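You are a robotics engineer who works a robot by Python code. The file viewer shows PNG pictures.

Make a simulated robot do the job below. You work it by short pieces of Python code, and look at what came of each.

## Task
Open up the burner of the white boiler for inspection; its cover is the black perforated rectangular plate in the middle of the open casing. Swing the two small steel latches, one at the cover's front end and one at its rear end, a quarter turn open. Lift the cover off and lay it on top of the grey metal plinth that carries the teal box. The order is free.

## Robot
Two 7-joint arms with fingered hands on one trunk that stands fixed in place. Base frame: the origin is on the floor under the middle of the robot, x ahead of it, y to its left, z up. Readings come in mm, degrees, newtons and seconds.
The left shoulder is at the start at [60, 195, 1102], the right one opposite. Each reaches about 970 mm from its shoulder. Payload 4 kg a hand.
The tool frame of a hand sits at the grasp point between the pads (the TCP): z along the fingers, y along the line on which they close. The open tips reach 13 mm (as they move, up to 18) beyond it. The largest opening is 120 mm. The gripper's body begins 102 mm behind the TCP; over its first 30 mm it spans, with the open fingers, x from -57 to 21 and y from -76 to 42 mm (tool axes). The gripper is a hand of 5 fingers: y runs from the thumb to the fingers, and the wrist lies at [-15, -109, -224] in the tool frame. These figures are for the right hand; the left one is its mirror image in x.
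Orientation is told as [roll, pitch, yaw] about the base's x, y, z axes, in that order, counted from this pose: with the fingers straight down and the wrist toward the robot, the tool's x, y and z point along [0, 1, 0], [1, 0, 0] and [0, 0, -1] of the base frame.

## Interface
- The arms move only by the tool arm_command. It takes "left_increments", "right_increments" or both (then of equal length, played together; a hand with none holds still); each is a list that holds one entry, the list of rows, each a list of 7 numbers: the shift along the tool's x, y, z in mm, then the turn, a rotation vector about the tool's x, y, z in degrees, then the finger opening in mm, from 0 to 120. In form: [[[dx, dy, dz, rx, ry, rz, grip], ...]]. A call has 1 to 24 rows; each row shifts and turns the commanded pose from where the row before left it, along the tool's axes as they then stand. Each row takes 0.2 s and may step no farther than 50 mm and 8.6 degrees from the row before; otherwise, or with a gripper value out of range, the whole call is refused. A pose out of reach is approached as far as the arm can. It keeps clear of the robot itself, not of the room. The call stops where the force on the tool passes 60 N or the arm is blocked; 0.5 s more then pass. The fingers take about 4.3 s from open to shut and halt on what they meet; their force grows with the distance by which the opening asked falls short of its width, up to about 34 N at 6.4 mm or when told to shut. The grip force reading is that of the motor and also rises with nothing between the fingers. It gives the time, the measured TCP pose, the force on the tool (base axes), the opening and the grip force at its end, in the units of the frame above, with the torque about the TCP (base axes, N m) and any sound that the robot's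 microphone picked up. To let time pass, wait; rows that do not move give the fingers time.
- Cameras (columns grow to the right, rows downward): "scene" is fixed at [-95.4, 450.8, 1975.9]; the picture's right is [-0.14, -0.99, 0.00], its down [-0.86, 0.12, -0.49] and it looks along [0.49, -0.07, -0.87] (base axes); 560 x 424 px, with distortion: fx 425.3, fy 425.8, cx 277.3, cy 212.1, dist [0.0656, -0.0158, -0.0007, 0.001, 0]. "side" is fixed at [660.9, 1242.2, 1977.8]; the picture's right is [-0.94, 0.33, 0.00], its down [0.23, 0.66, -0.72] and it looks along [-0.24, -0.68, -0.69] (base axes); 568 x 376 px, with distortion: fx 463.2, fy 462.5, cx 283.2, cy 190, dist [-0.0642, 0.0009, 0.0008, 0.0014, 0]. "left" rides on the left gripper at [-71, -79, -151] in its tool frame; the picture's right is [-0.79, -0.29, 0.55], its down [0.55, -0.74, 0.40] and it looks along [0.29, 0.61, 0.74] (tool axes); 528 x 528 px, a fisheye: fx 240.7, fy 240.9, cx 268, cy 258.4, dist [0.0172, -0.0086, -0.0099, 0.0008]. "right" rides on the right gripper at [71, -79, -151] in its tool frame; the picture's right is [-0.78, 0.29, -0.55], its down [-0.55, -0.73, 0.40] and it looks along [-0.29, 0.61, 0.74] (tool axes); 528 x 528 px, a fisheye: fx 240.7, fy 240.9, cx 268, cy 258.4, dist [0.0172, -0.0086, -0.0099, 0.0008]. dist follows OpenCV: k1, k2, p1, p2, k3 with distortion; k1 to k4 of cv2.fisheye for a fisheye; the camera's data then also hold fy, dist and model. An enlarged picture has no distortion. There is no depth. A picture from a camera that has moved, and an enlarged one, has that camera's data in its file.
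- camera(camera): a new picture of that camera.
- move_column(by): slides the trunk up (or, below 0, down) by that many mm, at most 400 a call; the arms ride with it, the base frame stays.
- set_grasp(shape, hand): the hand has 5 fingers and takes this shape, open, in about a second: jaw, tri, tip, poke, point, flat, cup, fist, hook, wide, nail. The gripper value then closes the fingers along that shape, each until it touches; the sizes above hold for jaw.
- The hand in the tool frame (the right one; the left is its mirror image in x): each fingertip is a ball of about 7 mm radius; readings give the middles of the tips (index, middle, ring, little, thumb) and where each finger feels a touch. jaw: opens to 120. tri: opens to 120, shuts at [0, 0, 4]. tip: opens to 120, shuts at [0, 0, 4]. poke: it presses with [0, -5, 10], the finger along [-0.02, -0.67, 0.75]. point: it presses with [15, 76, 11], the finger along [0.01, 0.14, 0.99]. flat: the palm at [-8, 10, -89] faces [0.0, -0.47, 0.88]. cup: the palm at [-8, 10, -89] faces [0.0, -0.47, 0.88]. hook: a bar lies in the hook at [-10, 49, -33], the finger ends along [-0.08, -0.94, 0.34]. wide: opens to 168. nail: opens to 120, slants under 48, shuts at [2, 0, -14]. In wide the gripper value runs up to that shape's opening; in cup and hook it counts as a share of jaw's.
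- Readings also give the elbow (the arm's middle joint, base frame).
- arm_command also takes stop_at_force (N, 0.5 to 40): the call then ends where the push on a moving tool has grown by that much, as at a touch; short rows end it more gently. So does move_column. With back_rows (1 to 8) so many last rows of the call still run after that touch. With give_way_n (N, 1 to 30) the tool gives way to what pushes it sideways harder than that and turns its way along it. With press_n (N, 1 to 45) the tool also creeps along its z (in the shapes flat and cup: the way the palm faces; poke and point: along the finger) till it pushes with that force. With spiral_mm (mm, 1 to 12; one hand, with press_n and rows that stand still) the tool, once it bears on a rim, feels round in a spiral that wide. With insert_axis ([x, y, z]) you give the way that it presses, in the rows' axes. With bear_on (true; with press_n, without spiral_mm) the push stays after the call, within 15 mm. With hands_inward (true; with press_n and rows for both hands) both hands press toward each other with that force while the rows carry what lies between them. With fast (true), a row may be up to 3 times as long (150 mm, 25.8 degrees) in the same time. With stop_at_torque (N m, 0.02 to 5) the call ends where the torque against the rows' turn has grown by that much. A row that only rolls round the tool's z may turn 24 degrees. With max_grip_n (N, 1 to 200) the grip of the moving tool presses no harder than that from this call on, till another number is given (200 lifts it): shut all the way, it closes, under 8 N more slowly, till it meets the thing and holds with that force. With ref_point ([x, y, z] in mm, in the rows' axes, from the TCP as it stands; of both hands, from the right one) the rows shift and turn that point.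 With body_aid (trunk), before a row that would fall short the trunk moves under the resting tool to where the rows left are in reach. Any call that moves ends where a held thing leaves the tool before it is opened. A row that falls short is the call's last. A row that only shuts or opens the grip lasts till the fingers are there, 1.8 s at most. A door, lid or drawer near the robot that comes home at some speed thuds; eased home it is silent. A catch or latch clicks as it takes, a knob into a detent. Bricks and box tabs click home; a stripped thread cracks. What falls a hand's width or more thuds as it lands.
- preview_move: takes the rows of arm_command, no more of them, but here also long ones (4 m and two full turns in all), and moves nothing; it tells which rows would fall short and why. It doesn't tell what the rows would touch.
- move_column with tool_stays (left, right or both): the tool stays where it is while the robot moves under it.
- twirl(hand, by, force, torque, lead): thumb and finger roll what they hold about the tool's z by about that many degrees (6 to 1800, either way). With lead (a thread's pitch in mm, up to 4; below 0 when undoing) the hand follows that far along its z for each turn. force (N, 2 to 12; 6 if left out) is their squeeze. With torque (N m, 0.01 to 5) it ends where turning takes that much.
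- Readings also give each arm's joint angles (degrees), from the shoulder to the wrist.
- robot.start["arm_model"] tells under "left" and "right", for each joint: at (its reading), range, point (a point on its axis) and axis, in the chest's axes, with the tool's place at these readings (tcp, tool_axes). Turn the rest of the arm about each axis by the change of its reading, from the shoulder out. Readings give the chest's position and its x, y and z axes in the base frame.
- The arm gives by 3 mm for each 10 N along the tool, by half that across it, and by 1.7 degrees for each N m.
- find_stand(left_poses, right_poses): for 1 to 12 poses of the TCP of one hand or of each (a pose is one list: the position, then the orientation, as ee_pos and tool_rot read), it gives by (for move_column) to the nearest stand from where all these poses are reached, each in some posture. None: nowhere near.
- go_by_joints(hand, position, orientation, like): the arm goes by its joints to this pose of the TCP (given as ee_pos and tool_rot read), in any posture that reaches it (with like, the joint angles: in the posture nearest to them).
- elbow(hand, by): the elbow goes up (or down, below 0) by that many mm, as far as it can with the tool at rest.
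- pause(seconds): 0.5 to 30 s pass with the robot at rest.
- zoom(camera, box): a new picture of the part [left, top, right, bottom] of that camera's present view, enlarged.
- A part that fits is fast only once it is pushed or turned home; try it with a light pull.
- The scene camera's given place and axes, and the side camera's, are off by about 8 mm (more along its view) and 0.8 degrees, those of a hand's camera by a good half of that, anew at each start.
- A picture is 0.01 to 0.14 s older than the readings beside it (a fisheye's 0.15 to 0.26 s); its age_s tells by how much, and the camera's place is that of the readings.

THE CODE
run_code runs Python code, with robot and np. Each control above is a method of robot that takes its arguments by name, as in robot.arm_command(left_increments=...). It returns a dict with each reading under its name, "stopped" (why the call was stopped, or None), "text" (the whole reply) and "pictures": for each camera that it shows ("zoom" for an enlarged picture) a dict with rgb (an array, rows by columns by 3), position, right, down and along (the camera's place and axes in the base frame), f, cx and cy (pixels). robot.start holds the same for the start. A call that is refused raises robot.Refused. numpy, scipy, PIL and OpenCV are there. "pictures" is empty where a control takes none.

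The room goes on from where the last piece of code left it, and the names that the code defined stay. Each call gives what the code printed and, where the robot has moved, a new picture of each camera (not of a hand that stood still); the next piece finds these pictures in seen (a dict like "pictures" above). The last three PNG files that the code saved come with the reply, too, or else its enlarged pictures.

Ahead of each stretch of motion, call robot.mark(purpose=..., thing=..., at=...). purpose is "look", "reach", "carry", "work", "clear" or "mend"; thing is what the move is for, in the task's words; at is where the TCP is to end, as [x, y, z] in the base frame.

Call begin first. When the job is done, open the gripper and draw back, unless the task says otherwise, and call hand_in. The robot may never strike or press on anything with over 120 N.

Request:
begin()

```text
The code runs in /workdir/runs/start0.
t: 0.0
left_ee_pos: [360.3, 387.7, 1278.7]
left_tool_rot: [0.0, 0.0, 0.0]
left_wrist_force: [0.3, 0.1, -0.1]
left_wrist_torque: [-0.01, 0.01, -0.01]
left_grip_width: 119.5
left_finger_force: 0.1
left_shape: jaw
left_fingertips: [[-5.5, 66.6, 5.0], [10.7, 67.6, 4.5], [28.3, 68.2, 1.0], [42.7, 69.1, -18.0], [0.2, -67.1, 2.3]]
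left_joint angles: [9.8, -29.8, 5.9, 108.1, -12.1, 62.8, -8.6]
left_elbow: [-83.7, 279.9, 1414.4]
right_ee_pos: [487.9, 20.3, 1334.0]
right_tool_rot: [0.0, 0.0, 0.0]
right_wrist_force: [0.0, 1.0, -0.8]
right_wrist_torque: [-0.04, 0.0, -0.03]
right_grip_width: 119.7
right_finger_force: 0.1
right_shape: jaw
right_fingertips: [[5.5, 67.1, 4.7], [-11.5, 66.8, 4.9], [-27.6, 68.5, 0.6], [-43.3, 69.3, -17.9], [-0.1, -66.9, 2.6]]
right_joint angles: [-48.5, 10.8, 5.2, 88.9, -43.1, 75.0, 56.4]
right_elbow: [128.4, -236.6, 1446.3]
trunk travel left (down, up): [-524.0, 66.0]
chest position: [0.4, -0.4, 1103.1]
chest axes: [[1.0, 0.0004, -0.0006], [-0.0004, 1.0, -0.0007], [0.0006, 0.0007, 1.0]]
at 0 s; pictures: scene, right, left, side
```

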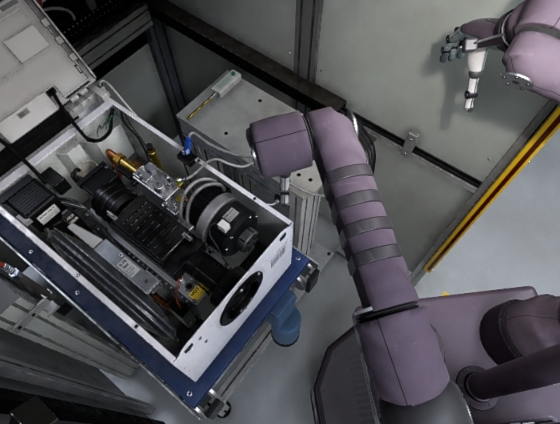

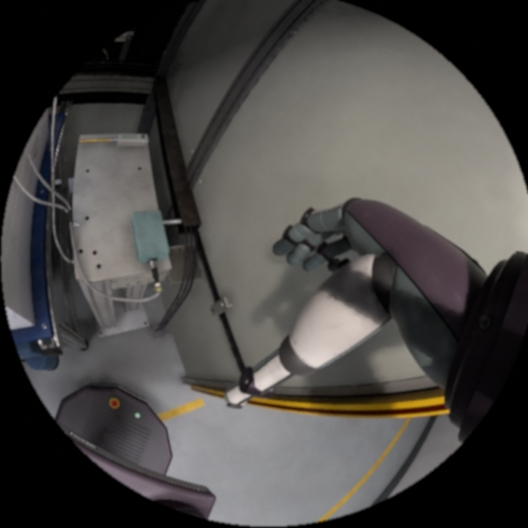

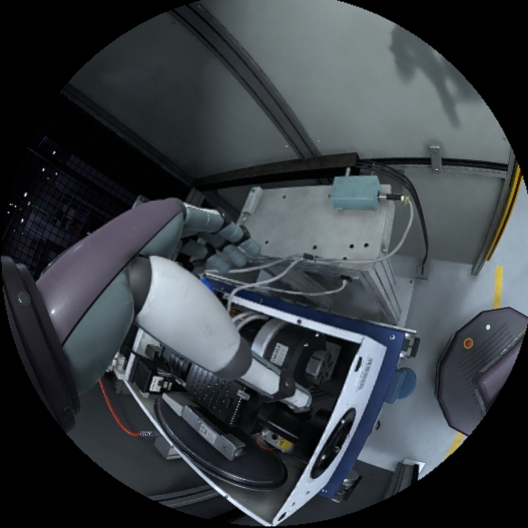

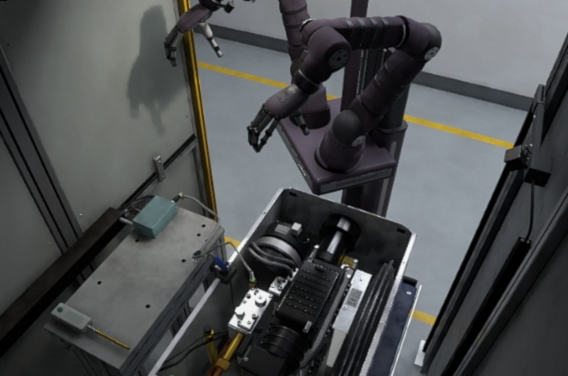

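```python
from PIL import Image
import json
print(robot.start.keys())
print(robot.start["arm_model"])
z1=robot.zoom(camera="scene", box=[90,160,230,300])
z2=robot.zoom(camera="side", box=[250,230,380,360])
z3=robot.zoom(camera="left", box=[150,330,290,470])
for z in (z1,z2,z3):
    p=z['pictures']['zoom']; print({k:(v if k!='rgb' else v.shape) for k,v in p.items()})
print(z1['text'])
```

```text
dict_keys(['stopped', 'text', 't', 'left_ee_pos', 'left_tool_rot', 'left_wrist_force', 'left_wrist_torque', 'left_grip_width', 'left_finger_force', 'left_shape', 'left_fingertips', 'left_joint angles', 'left_elbow', 'right_ee_pos', 'right_tool_rot', 'right_wrist_force', 'right_wrist_torque', 'right_grip_width', 'right_finger_force', 'right_shape', 'right_fingertips', 'right_joint angles', 'right_elbow', 'trunk travel left (down, up)', 'chest position', 'chest axes', 'pictures', 'arm_model'])
{'left': {'at': [9.76, -29.81, 5.89, 108.14, -12.07, 62.79, -8.61], 'range': [[-129.0, 129.0], [-84.0, 118.0], [-147.0, 147.0], [2.0, 147.0], [-164.0, 164.0], [-115.0, 115.0], [-172.0, 172.0]], 'point': [[59.5, 136.9, -155.7], [59.4, 193.8, 0.5], [7.5, 216.8, 89.6], [-80.7, 278.5, 314.7], [22.5, 303.9, 368.8], [249.8, 400.1, 402.6], [292.0, 400.1, 346.7]], 'axis': [[-0.0005, 0.3422, 0.9396], [-0.1693, 0.926, -0.3374], [0.4905, -0.2177, -0.8438], [-0.0806, 0.9528, -0.2927], [-0.9773, -0.1333, -0.1646], [-0.1198, 0.9888, -0.0894], [-0.6022, -0.0008, 0.7983]], 'slides': [False, False, False, False, False, False, False], 'tcp': [358.5, 385.3, 179.0], 'tool_axes': [[-0.0003, 1.0, 0.0008], [1.0, 0.0003, 0.0005], [0.0005, 0.0008, -1.0]]}, 'right': {'at': [-48.47, 10.83, 5.23, 88.86, -43.06, 75.0, 56.37], 'range': [[-129.0, 129.0], [-84.0, 118.0], [-147.0, 147.0], [2.0, 147.0], [-164.0, 164.0], [-115.0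, 115.0], [-172.0, 172.0]], 'point': [[59.5, -138.4, -155.9], [59.4, -195.5, 0.2], [72.5, -217.2, 102.8], [124.9, -237.4, 345.8], [195.1, -154.7, 395.5], [378.3, 2.9, 456.0], [420.5, 2.9, 400.1]], 'axis': [[0.0005, 0.3436, -0.9391], [-0.7488, 0.6226, 0.2274], [0.124, -0.2054, 0.9708], [-0.805, 0.5512, 0.2194], [0.5826, 0.8044, 0.1163], [-0.6649, 0.5539, -0.501], [0.6023, 0.0009, -0.7983]], 'slides': [False, False, False, False, False, False, False], 'tcp': [487.1, 18.1, 232.4], 'tool_axes': [[-0.0004, 1.0, 0.0008], [1.0, 0.0004, 0.0006], [0.0006, 0.0008, -1.0]]}}
{'position': array([ -95.4,  450.8, 1975.9]), 'right': array([-0.1359, -0.9907,  0.    ]), 'down': array([-0.8637,  0.1185, -0.4899]), 'along': array([ 0.4853, -0.0666, -0.8718]), 'f': 1280.5, 'cx': 629.8, 'cy': 156.3, 'age_s': 0.113, 'rgb': (420, 560, 3)}
{'position': array([ 660.9, 1242.2, 1977.8]), 'right': array([-0.9443,  0.3291,  0.    ]), 'down': array([ 0.2285,  0.6556, -0.7197]), 'along': array([-0.2368, -0.6796, -0.6943]), 'f': 1322.0, 'cx': 192.3, 'cy': -114.4, 'age_s': 0.066, 'rgb': (377, 568, 3)}
{'position': array([ 280.2,  316. , 1430.5]), 'right': array([-0.2917, -0.7855, -0.5459]), 'down': array([-0.7343,  0.5497, -0.3984]), 'along': array([ 0.613 ,  0.2846, -0.737 ]), 'f': 491.9, 'cx': 422.5, 'cy': -151.2, 'age_s': 0.182, 'rgb': (528, 528, 3)}
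3.01 times; it has an f, cx and cy of its own
at 0 s; pictures: 002_zoom.png, 003_zoom.png, 004_zoom.png
```

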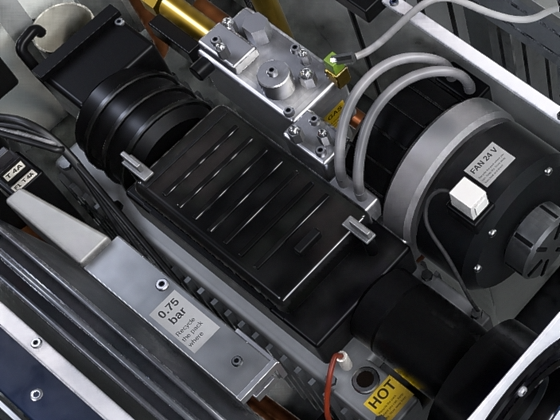

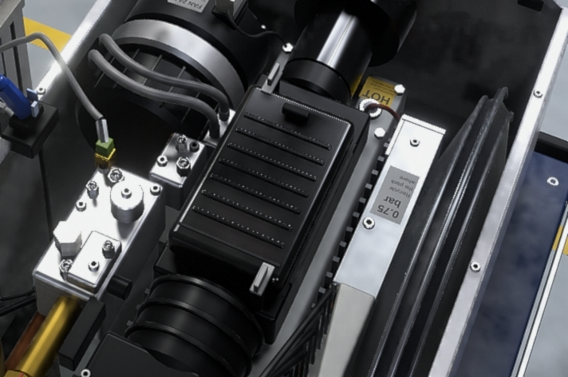

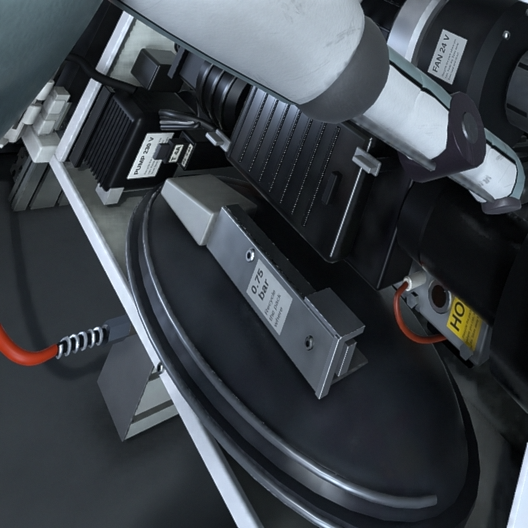

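```python
import cv2
Z={}
def zoom(name,cam,box,gamma=0.6,scale=2):
    z=robot.zoom(camera=cam, box=[int(round(b)) for b in box])
    p=dict(z['pictures']['zoom']); Z[name]=p
    im=(255*(p['rgb']/255.)**gamma).astype(np.uint8)
    im=cv2.resize(im,None,fx=scale,fy=scale,interpolation=cv2.INTER_CUBIC)
    p['scale']=scale; p['im']=im
    Image.fromarray(im).save(name+'.png')
    print(name, z['text'].split('\n')[0], im.shape)
    return p
def ray(name,uv):
    p=Z[name]; s=p['scale']
    u=(uv[0]+0.5)/s-0.5; v=(uv[1]+0.5)/s-0.5
    d=p['right']*(u-p['cx'])/p['f']+p['down']*(v-p['cy'])/p['f']+p['along']
    return np.array(p['position']),d/np.linalg.norm(d)
def proj(name,X):
    p=Z[name]; s=p['scale']; d=np.array(X,float)-p['position']
    u=p['cx']+p['f']*(d@p['right'])/(d@p['along']); v=p['cy']+p['f']*(d@p['down'])/(d@p['along'])
    return np.array([(u+.5)*s-.5,(v+.5)*s-.5])
def tri(*obs):
    A=np.zeros((3,3)); b=np.zeros(3); R=[]
    for n,uv in obs:
        o,d=ray(n,uv); M=np.eye(3)-np.outer(d,d); A+=M; b+=M@o; R.append((o,M))
    X=np.linalg.solve(A,b)
    return X.round(1),[round(float(np.linalg.norm(M@(X-o))),1) for o,M in R]
def onz(n,uv,z):
    o,d=ray(n,uv); return (o+d*(z-o[2])/d[2]).round(1)
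zoom('sc1','scene',[100,190,200,265])
zoom('si1','side',[255,250,375,330])
zoom('l1','left',[180,355,260,435])
```

```text
sc1 5.62 times; it has an f, cx and cy of its own (840, 1120, 3)
si1 4.64 times; it has an f, cx and cy of its own (754, 1136, 3)
l1 4.16 times; it has an f, cx and cy of its own (1056, 1056, 3)
at 0 s; pictures: sc1.png, si1.png, l1.png
```

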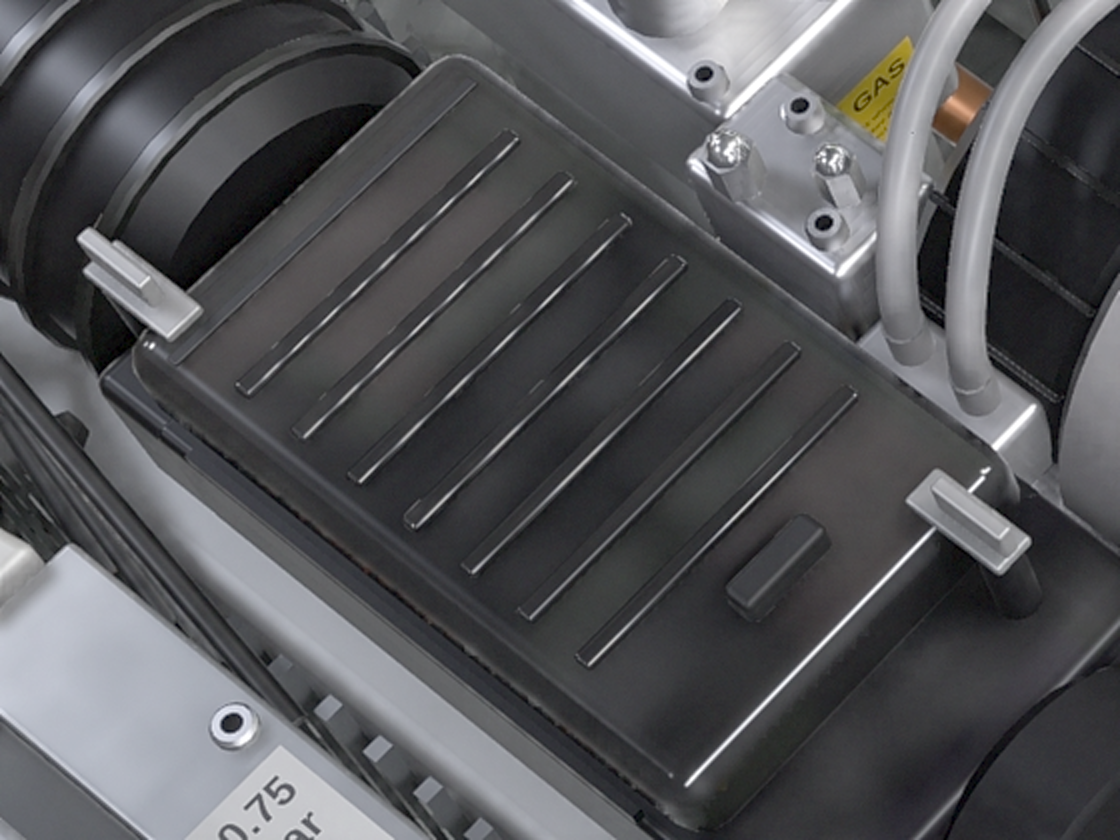

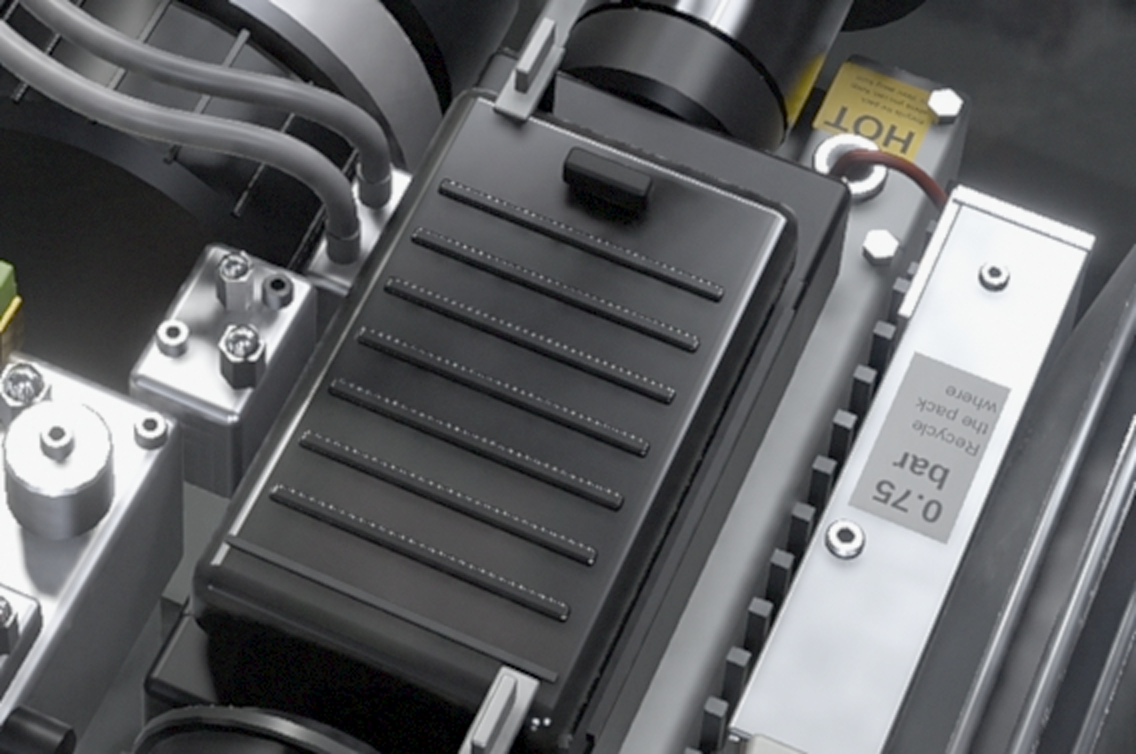

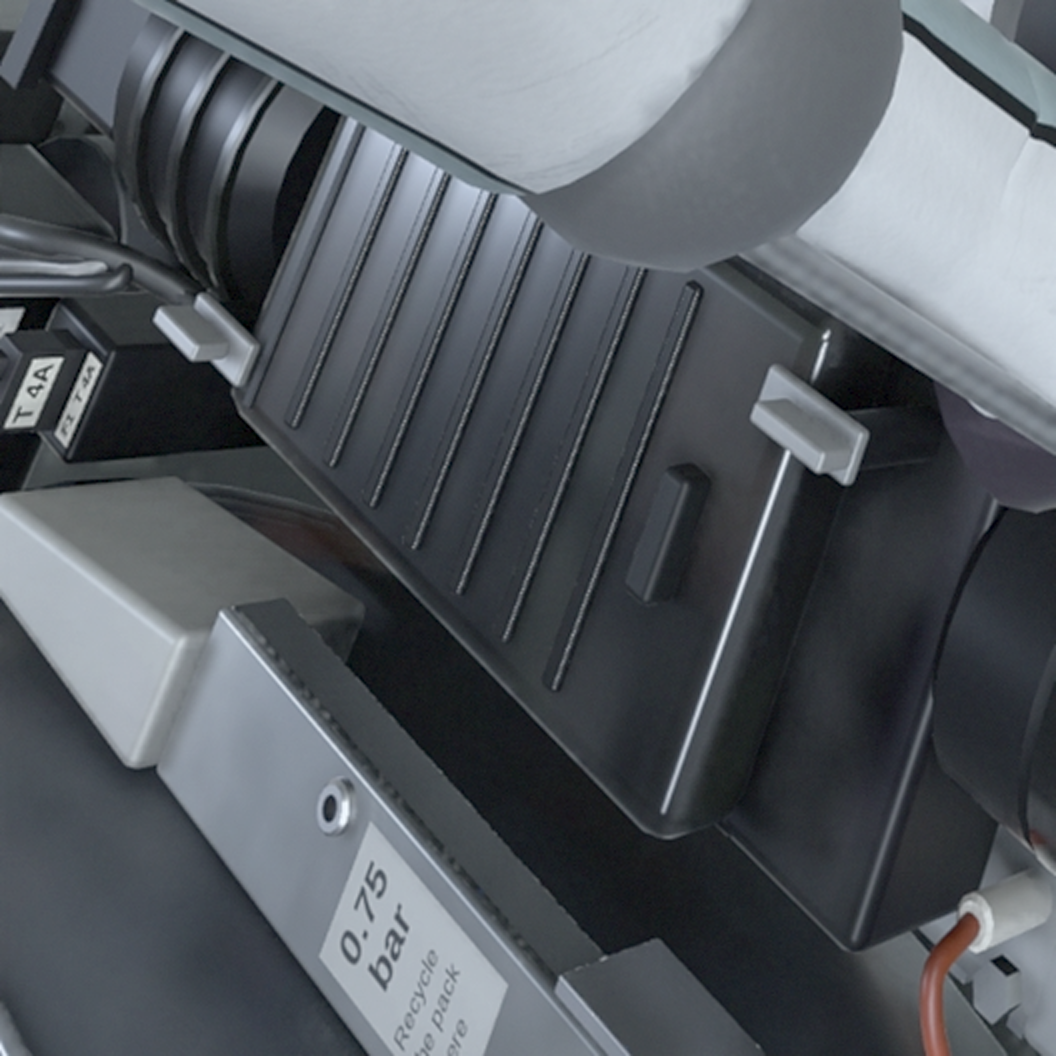

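```python
pts={'r1L':[('sc1',(243,389)),('si1',(565,610)),('l1',(293,424))],
'r7L':[('sc1',(585,660)),('si1',(718,292)),('l1',(552,686))],
'r7R':[('sc1',(850,392)),('si1',(445,185)),('l1',(693,287))],
'r1R':[('sc1',(511,136)),('si1',(276,491))],
'screw':[('sc1',(232,722)),('si1',(846,536)),('l1',(331,808))],
'handle':[('sc1',(775,560)),('si1',(608,168)),('l1',(660,530))]}
for k,v in pts.items():
    print(k,tri(*v), tri(*v[:2]))
zoom('scF','scene',[172,222,202,252],scale=2)
zoom('siF','side',[295,240,325,270],scale=2)
zoom('lF','left',[232,383,255,406],scale=2)
```

```text
r1L (array([ 413.1,  751.7, 1066.8]), [12.0, 2.9, 14.2]) (array([ 420. ,  754.2, 1075.2]), [2.5, 2.5])
r7L (array([ 341.6,  679.5, 1066.8]), [10.1, 3.7, 12.7]) (array([ 348.5,  682.2, 1072.1]), [1.9, 1.9])
r7R (array([ 396.3,  625.5, 1067.3]), [10.3, 2.8, 12.1]) (array([ 402.6,  627.5, 1072.2]), [3.4, 3.4])
r1R (array([ 474.5,  699.6, 1074.5]), [4.0, 4.0]) (array([ 474.5,  699.6, 1074.5]), [4.0, 4.0])
screw (array([ 339.2,  752.1, 1061.6]), [10.8, 3.3, 13.1]) (array([ 346.2,  755.1, 1068.6]), [1.7, 1.7])
handle (array([ 356.2,  639.2, 1073.7]), [9.6, 3.0, 11.8]) (array([ 362.5,  641.8, 1078.8]), [2.2, 2.2])
scF 14.06 times; it has an f, cx and cy of its own (840, 1120, 3)
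siF 12.49 times; it has an f, cx and cy of its own (754, 1136, 3)
lF 8.18 times; it has an f, cx and cy of its own (1056, 1056, 3)
at 0 s; pictures: scF.png, siF.png, lF.png
```

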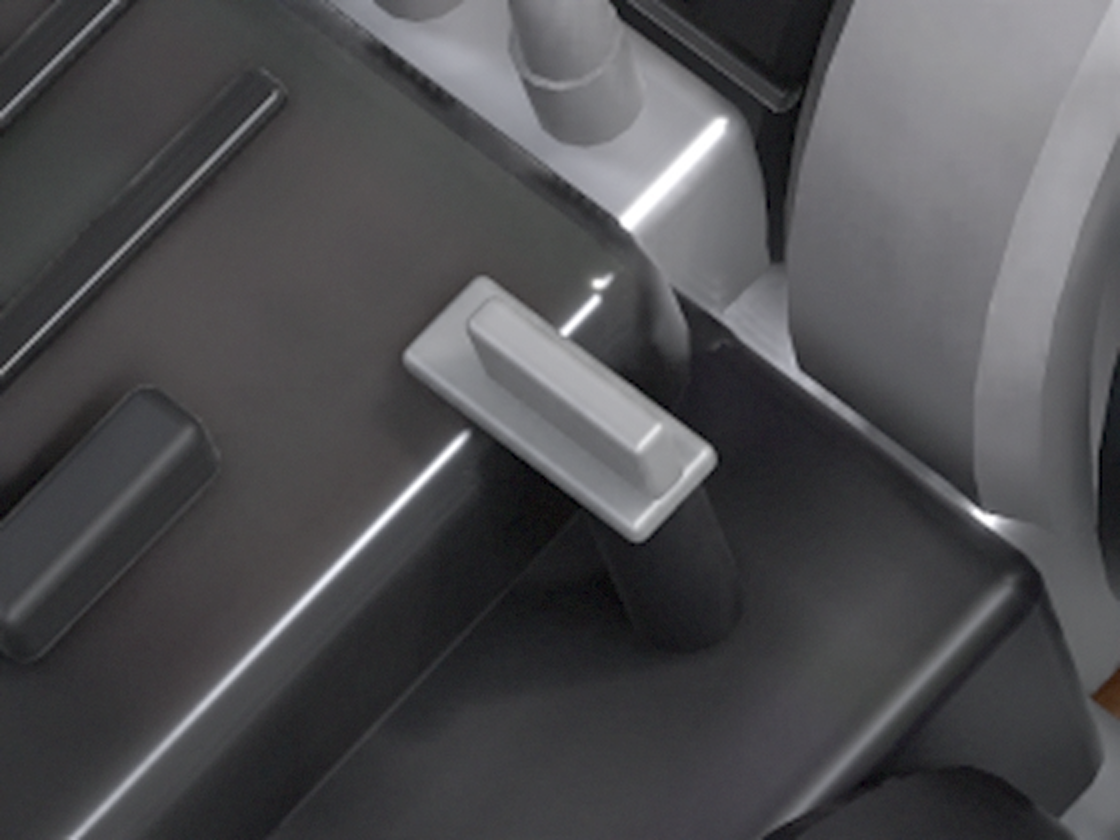

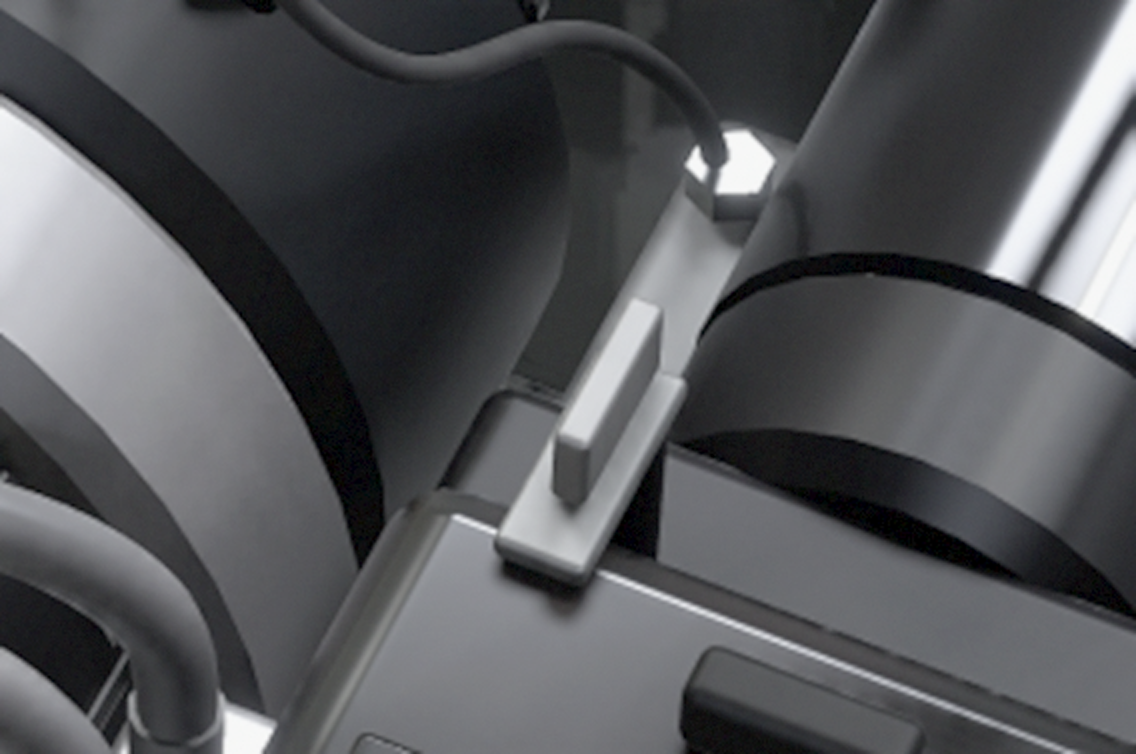

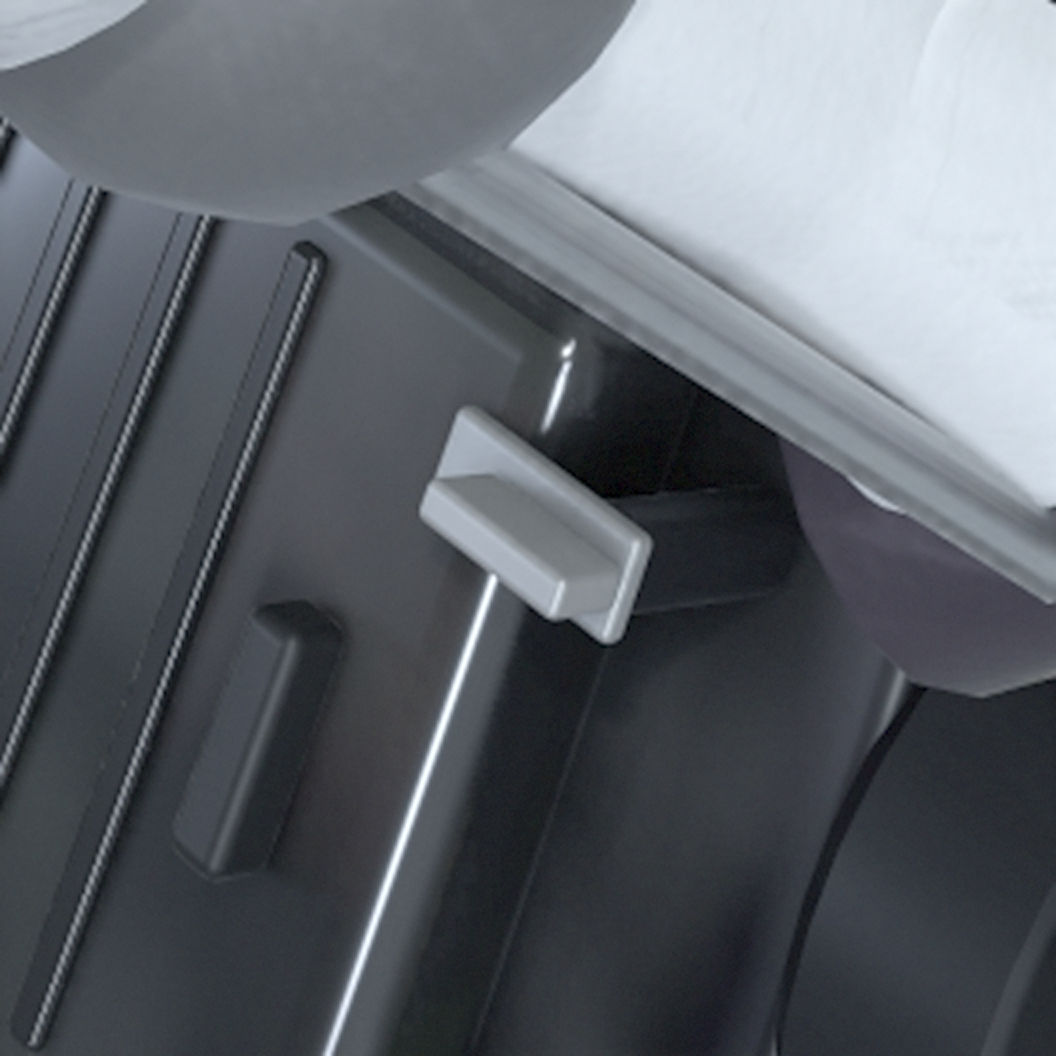

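```python
zoom('scR','scene',[98,203,128,228],scale=2)
zoom('siR','side',[295,312,325,342],scale=2)
zoom('lR','left',[186,378,209,401],scale=2)
```

```text
scR 15.98 times; it has an f, cx and cy of its own (840, 1120, 3)
siR 12.32 times; it has an f, cx and cy of its own (754, 1136, 3)
lR 8.18 times; it has an f, cx and cy of its own (1056, 1056, 3)
at 0 s; pictures: scR.png, siR.png, lR.png
```

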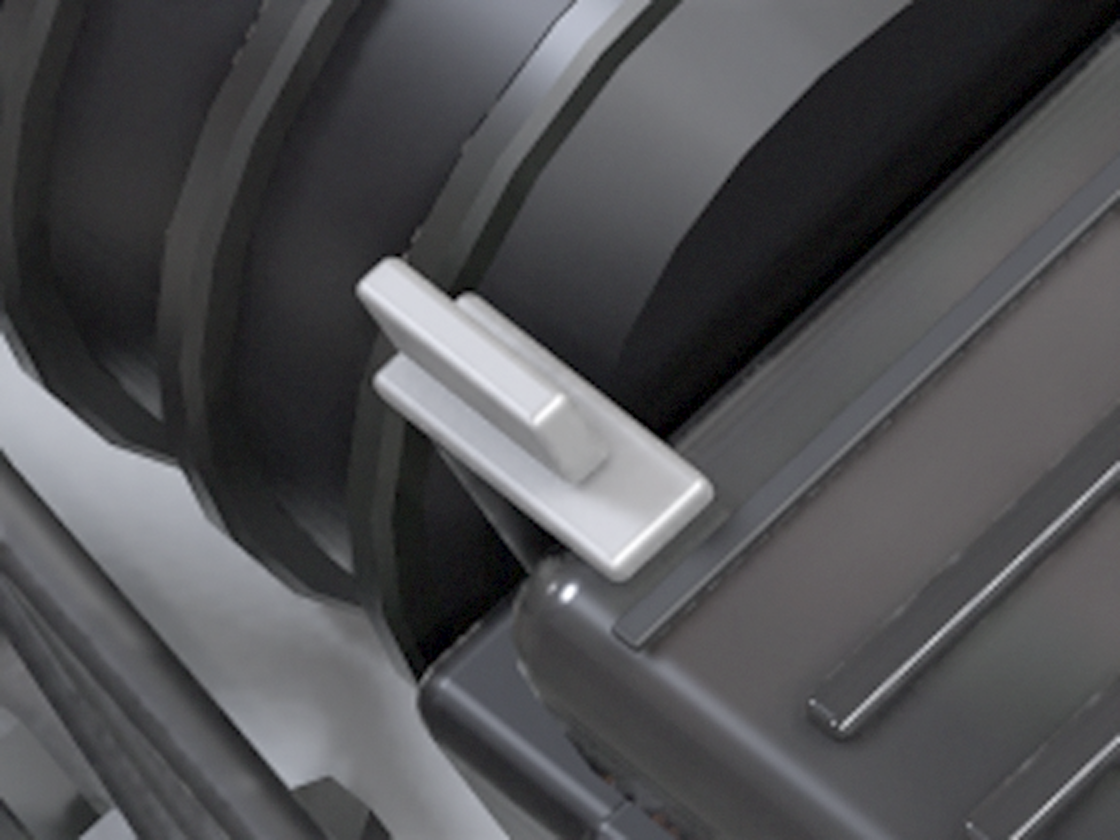

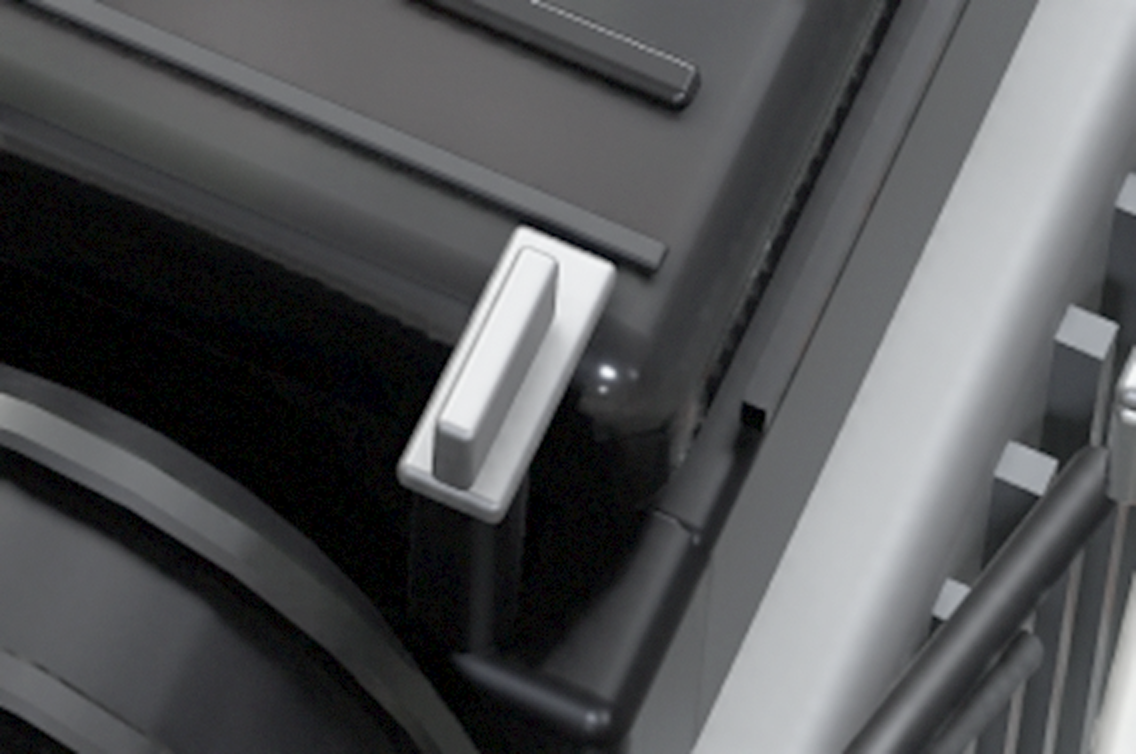

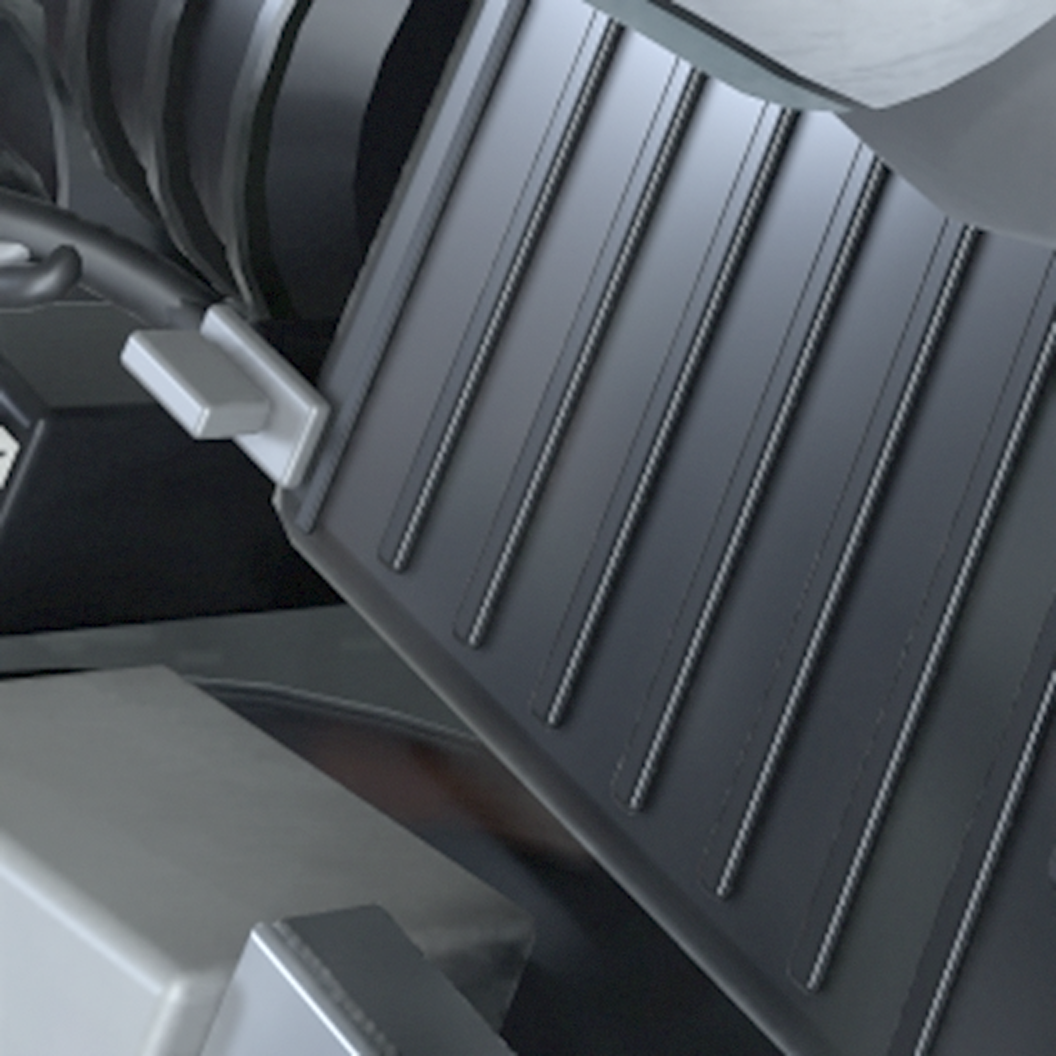

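```python
zoom('scP','scene',[165,60,345,200],scale=2,gamma=0.8)
zoom('siP','side',[30,180,260,376],scale=2,gamma=0.8)
zoom('lP','left',[230,140,420,330],scale=2,gamma=0.8)
```

```text
scP 3.03 times; it has an f, cx and cy of its own (840, 1120, 3)
siP 1.86 times; it has an f, cx and cy of its own (754, 1136, 3)
lP 2.23 times; it has an f, cx and cy of its own (1056, 1056, 3)
at 0 s; pictures: scP.png, siP.png, lP.png
```

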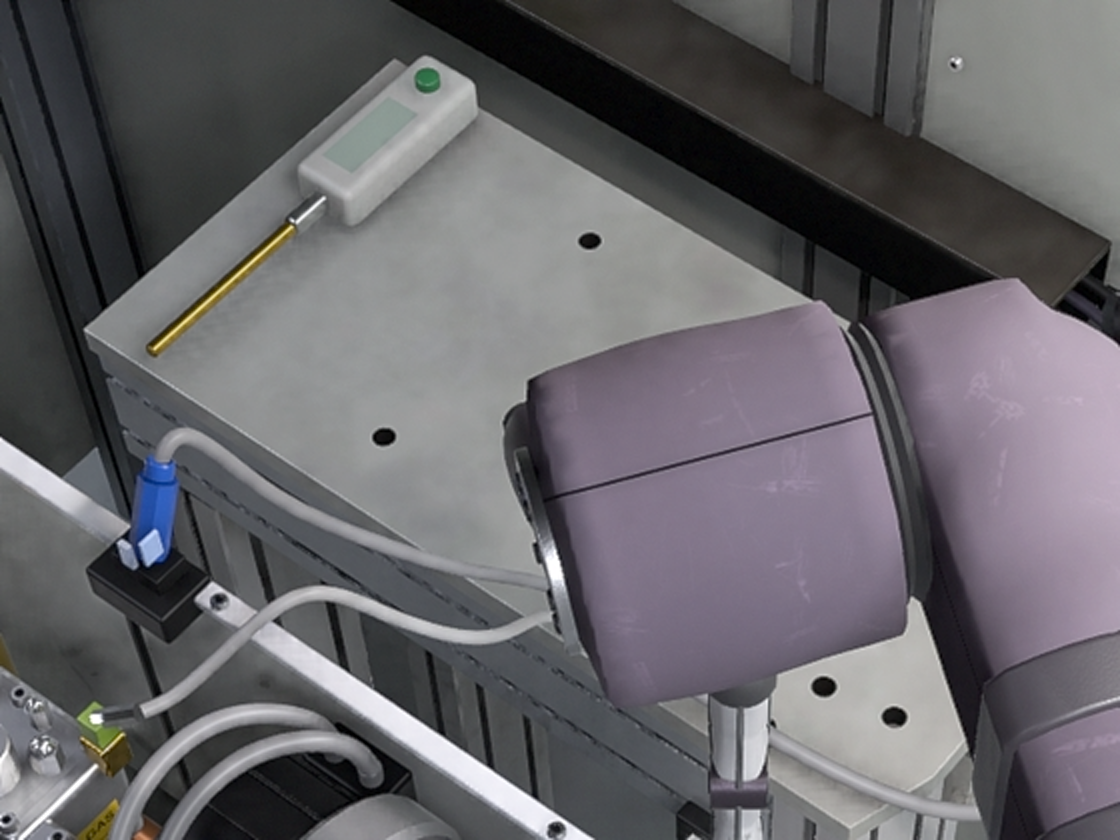

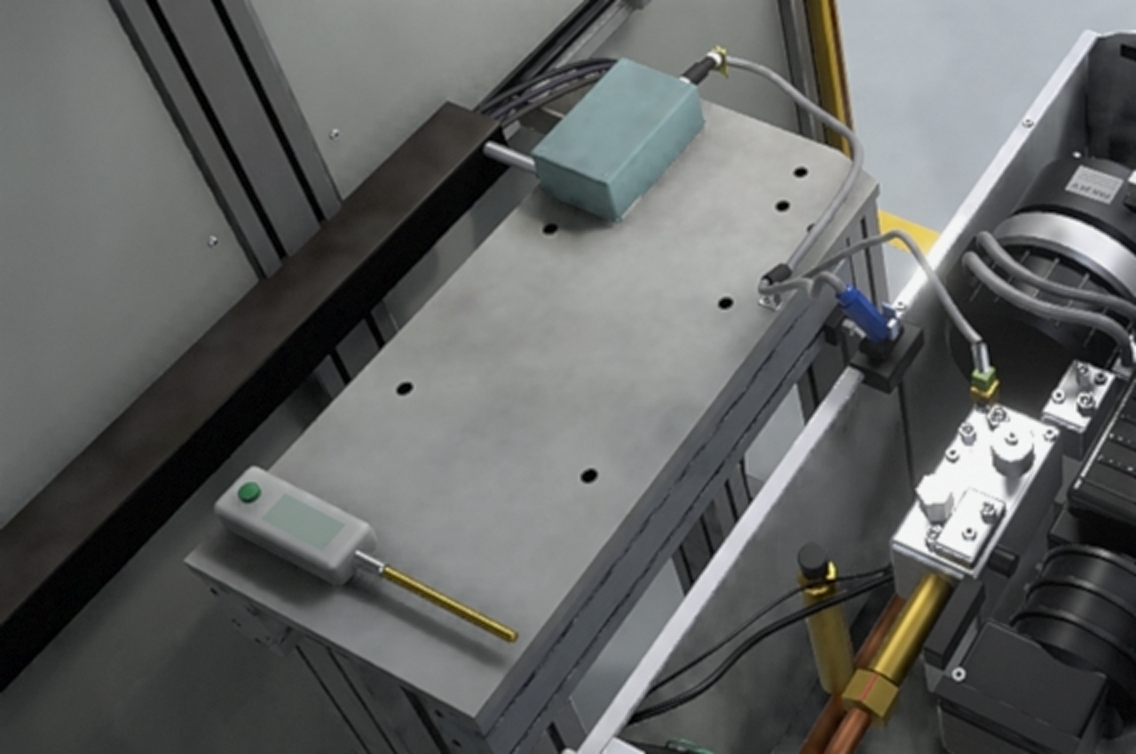

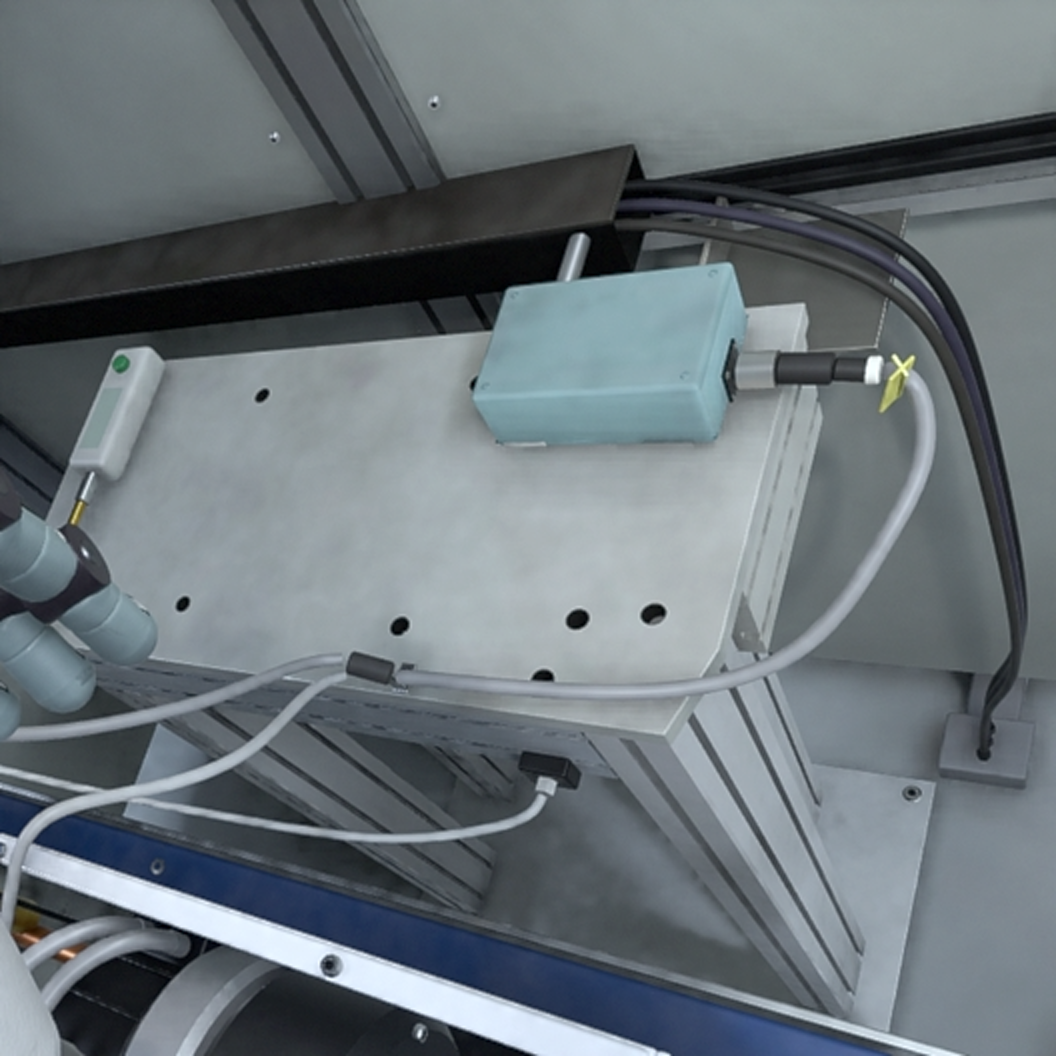

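```python
zoom('rP','right',[45,125,215,295],scale=2,gamma=0.8)
zoom('siH','side',[230,80,330,160],scale=2,gamma=0.6)
zoom('scH','scene',[420,20,520,120],scale=2,gamma=0.6)
```

```text
rP 1.56 times; it has an f, cx and cy of its own (1056, 1056, 3)
siH 4.67 times; it has an f, cx and cy of its own (754, 1136, 3)
scH 4.28 times; it has an f, cx and cy of its own (840, 1120, 3)
at 0 s; pictures: rP.png, siH.png, scH.png
```

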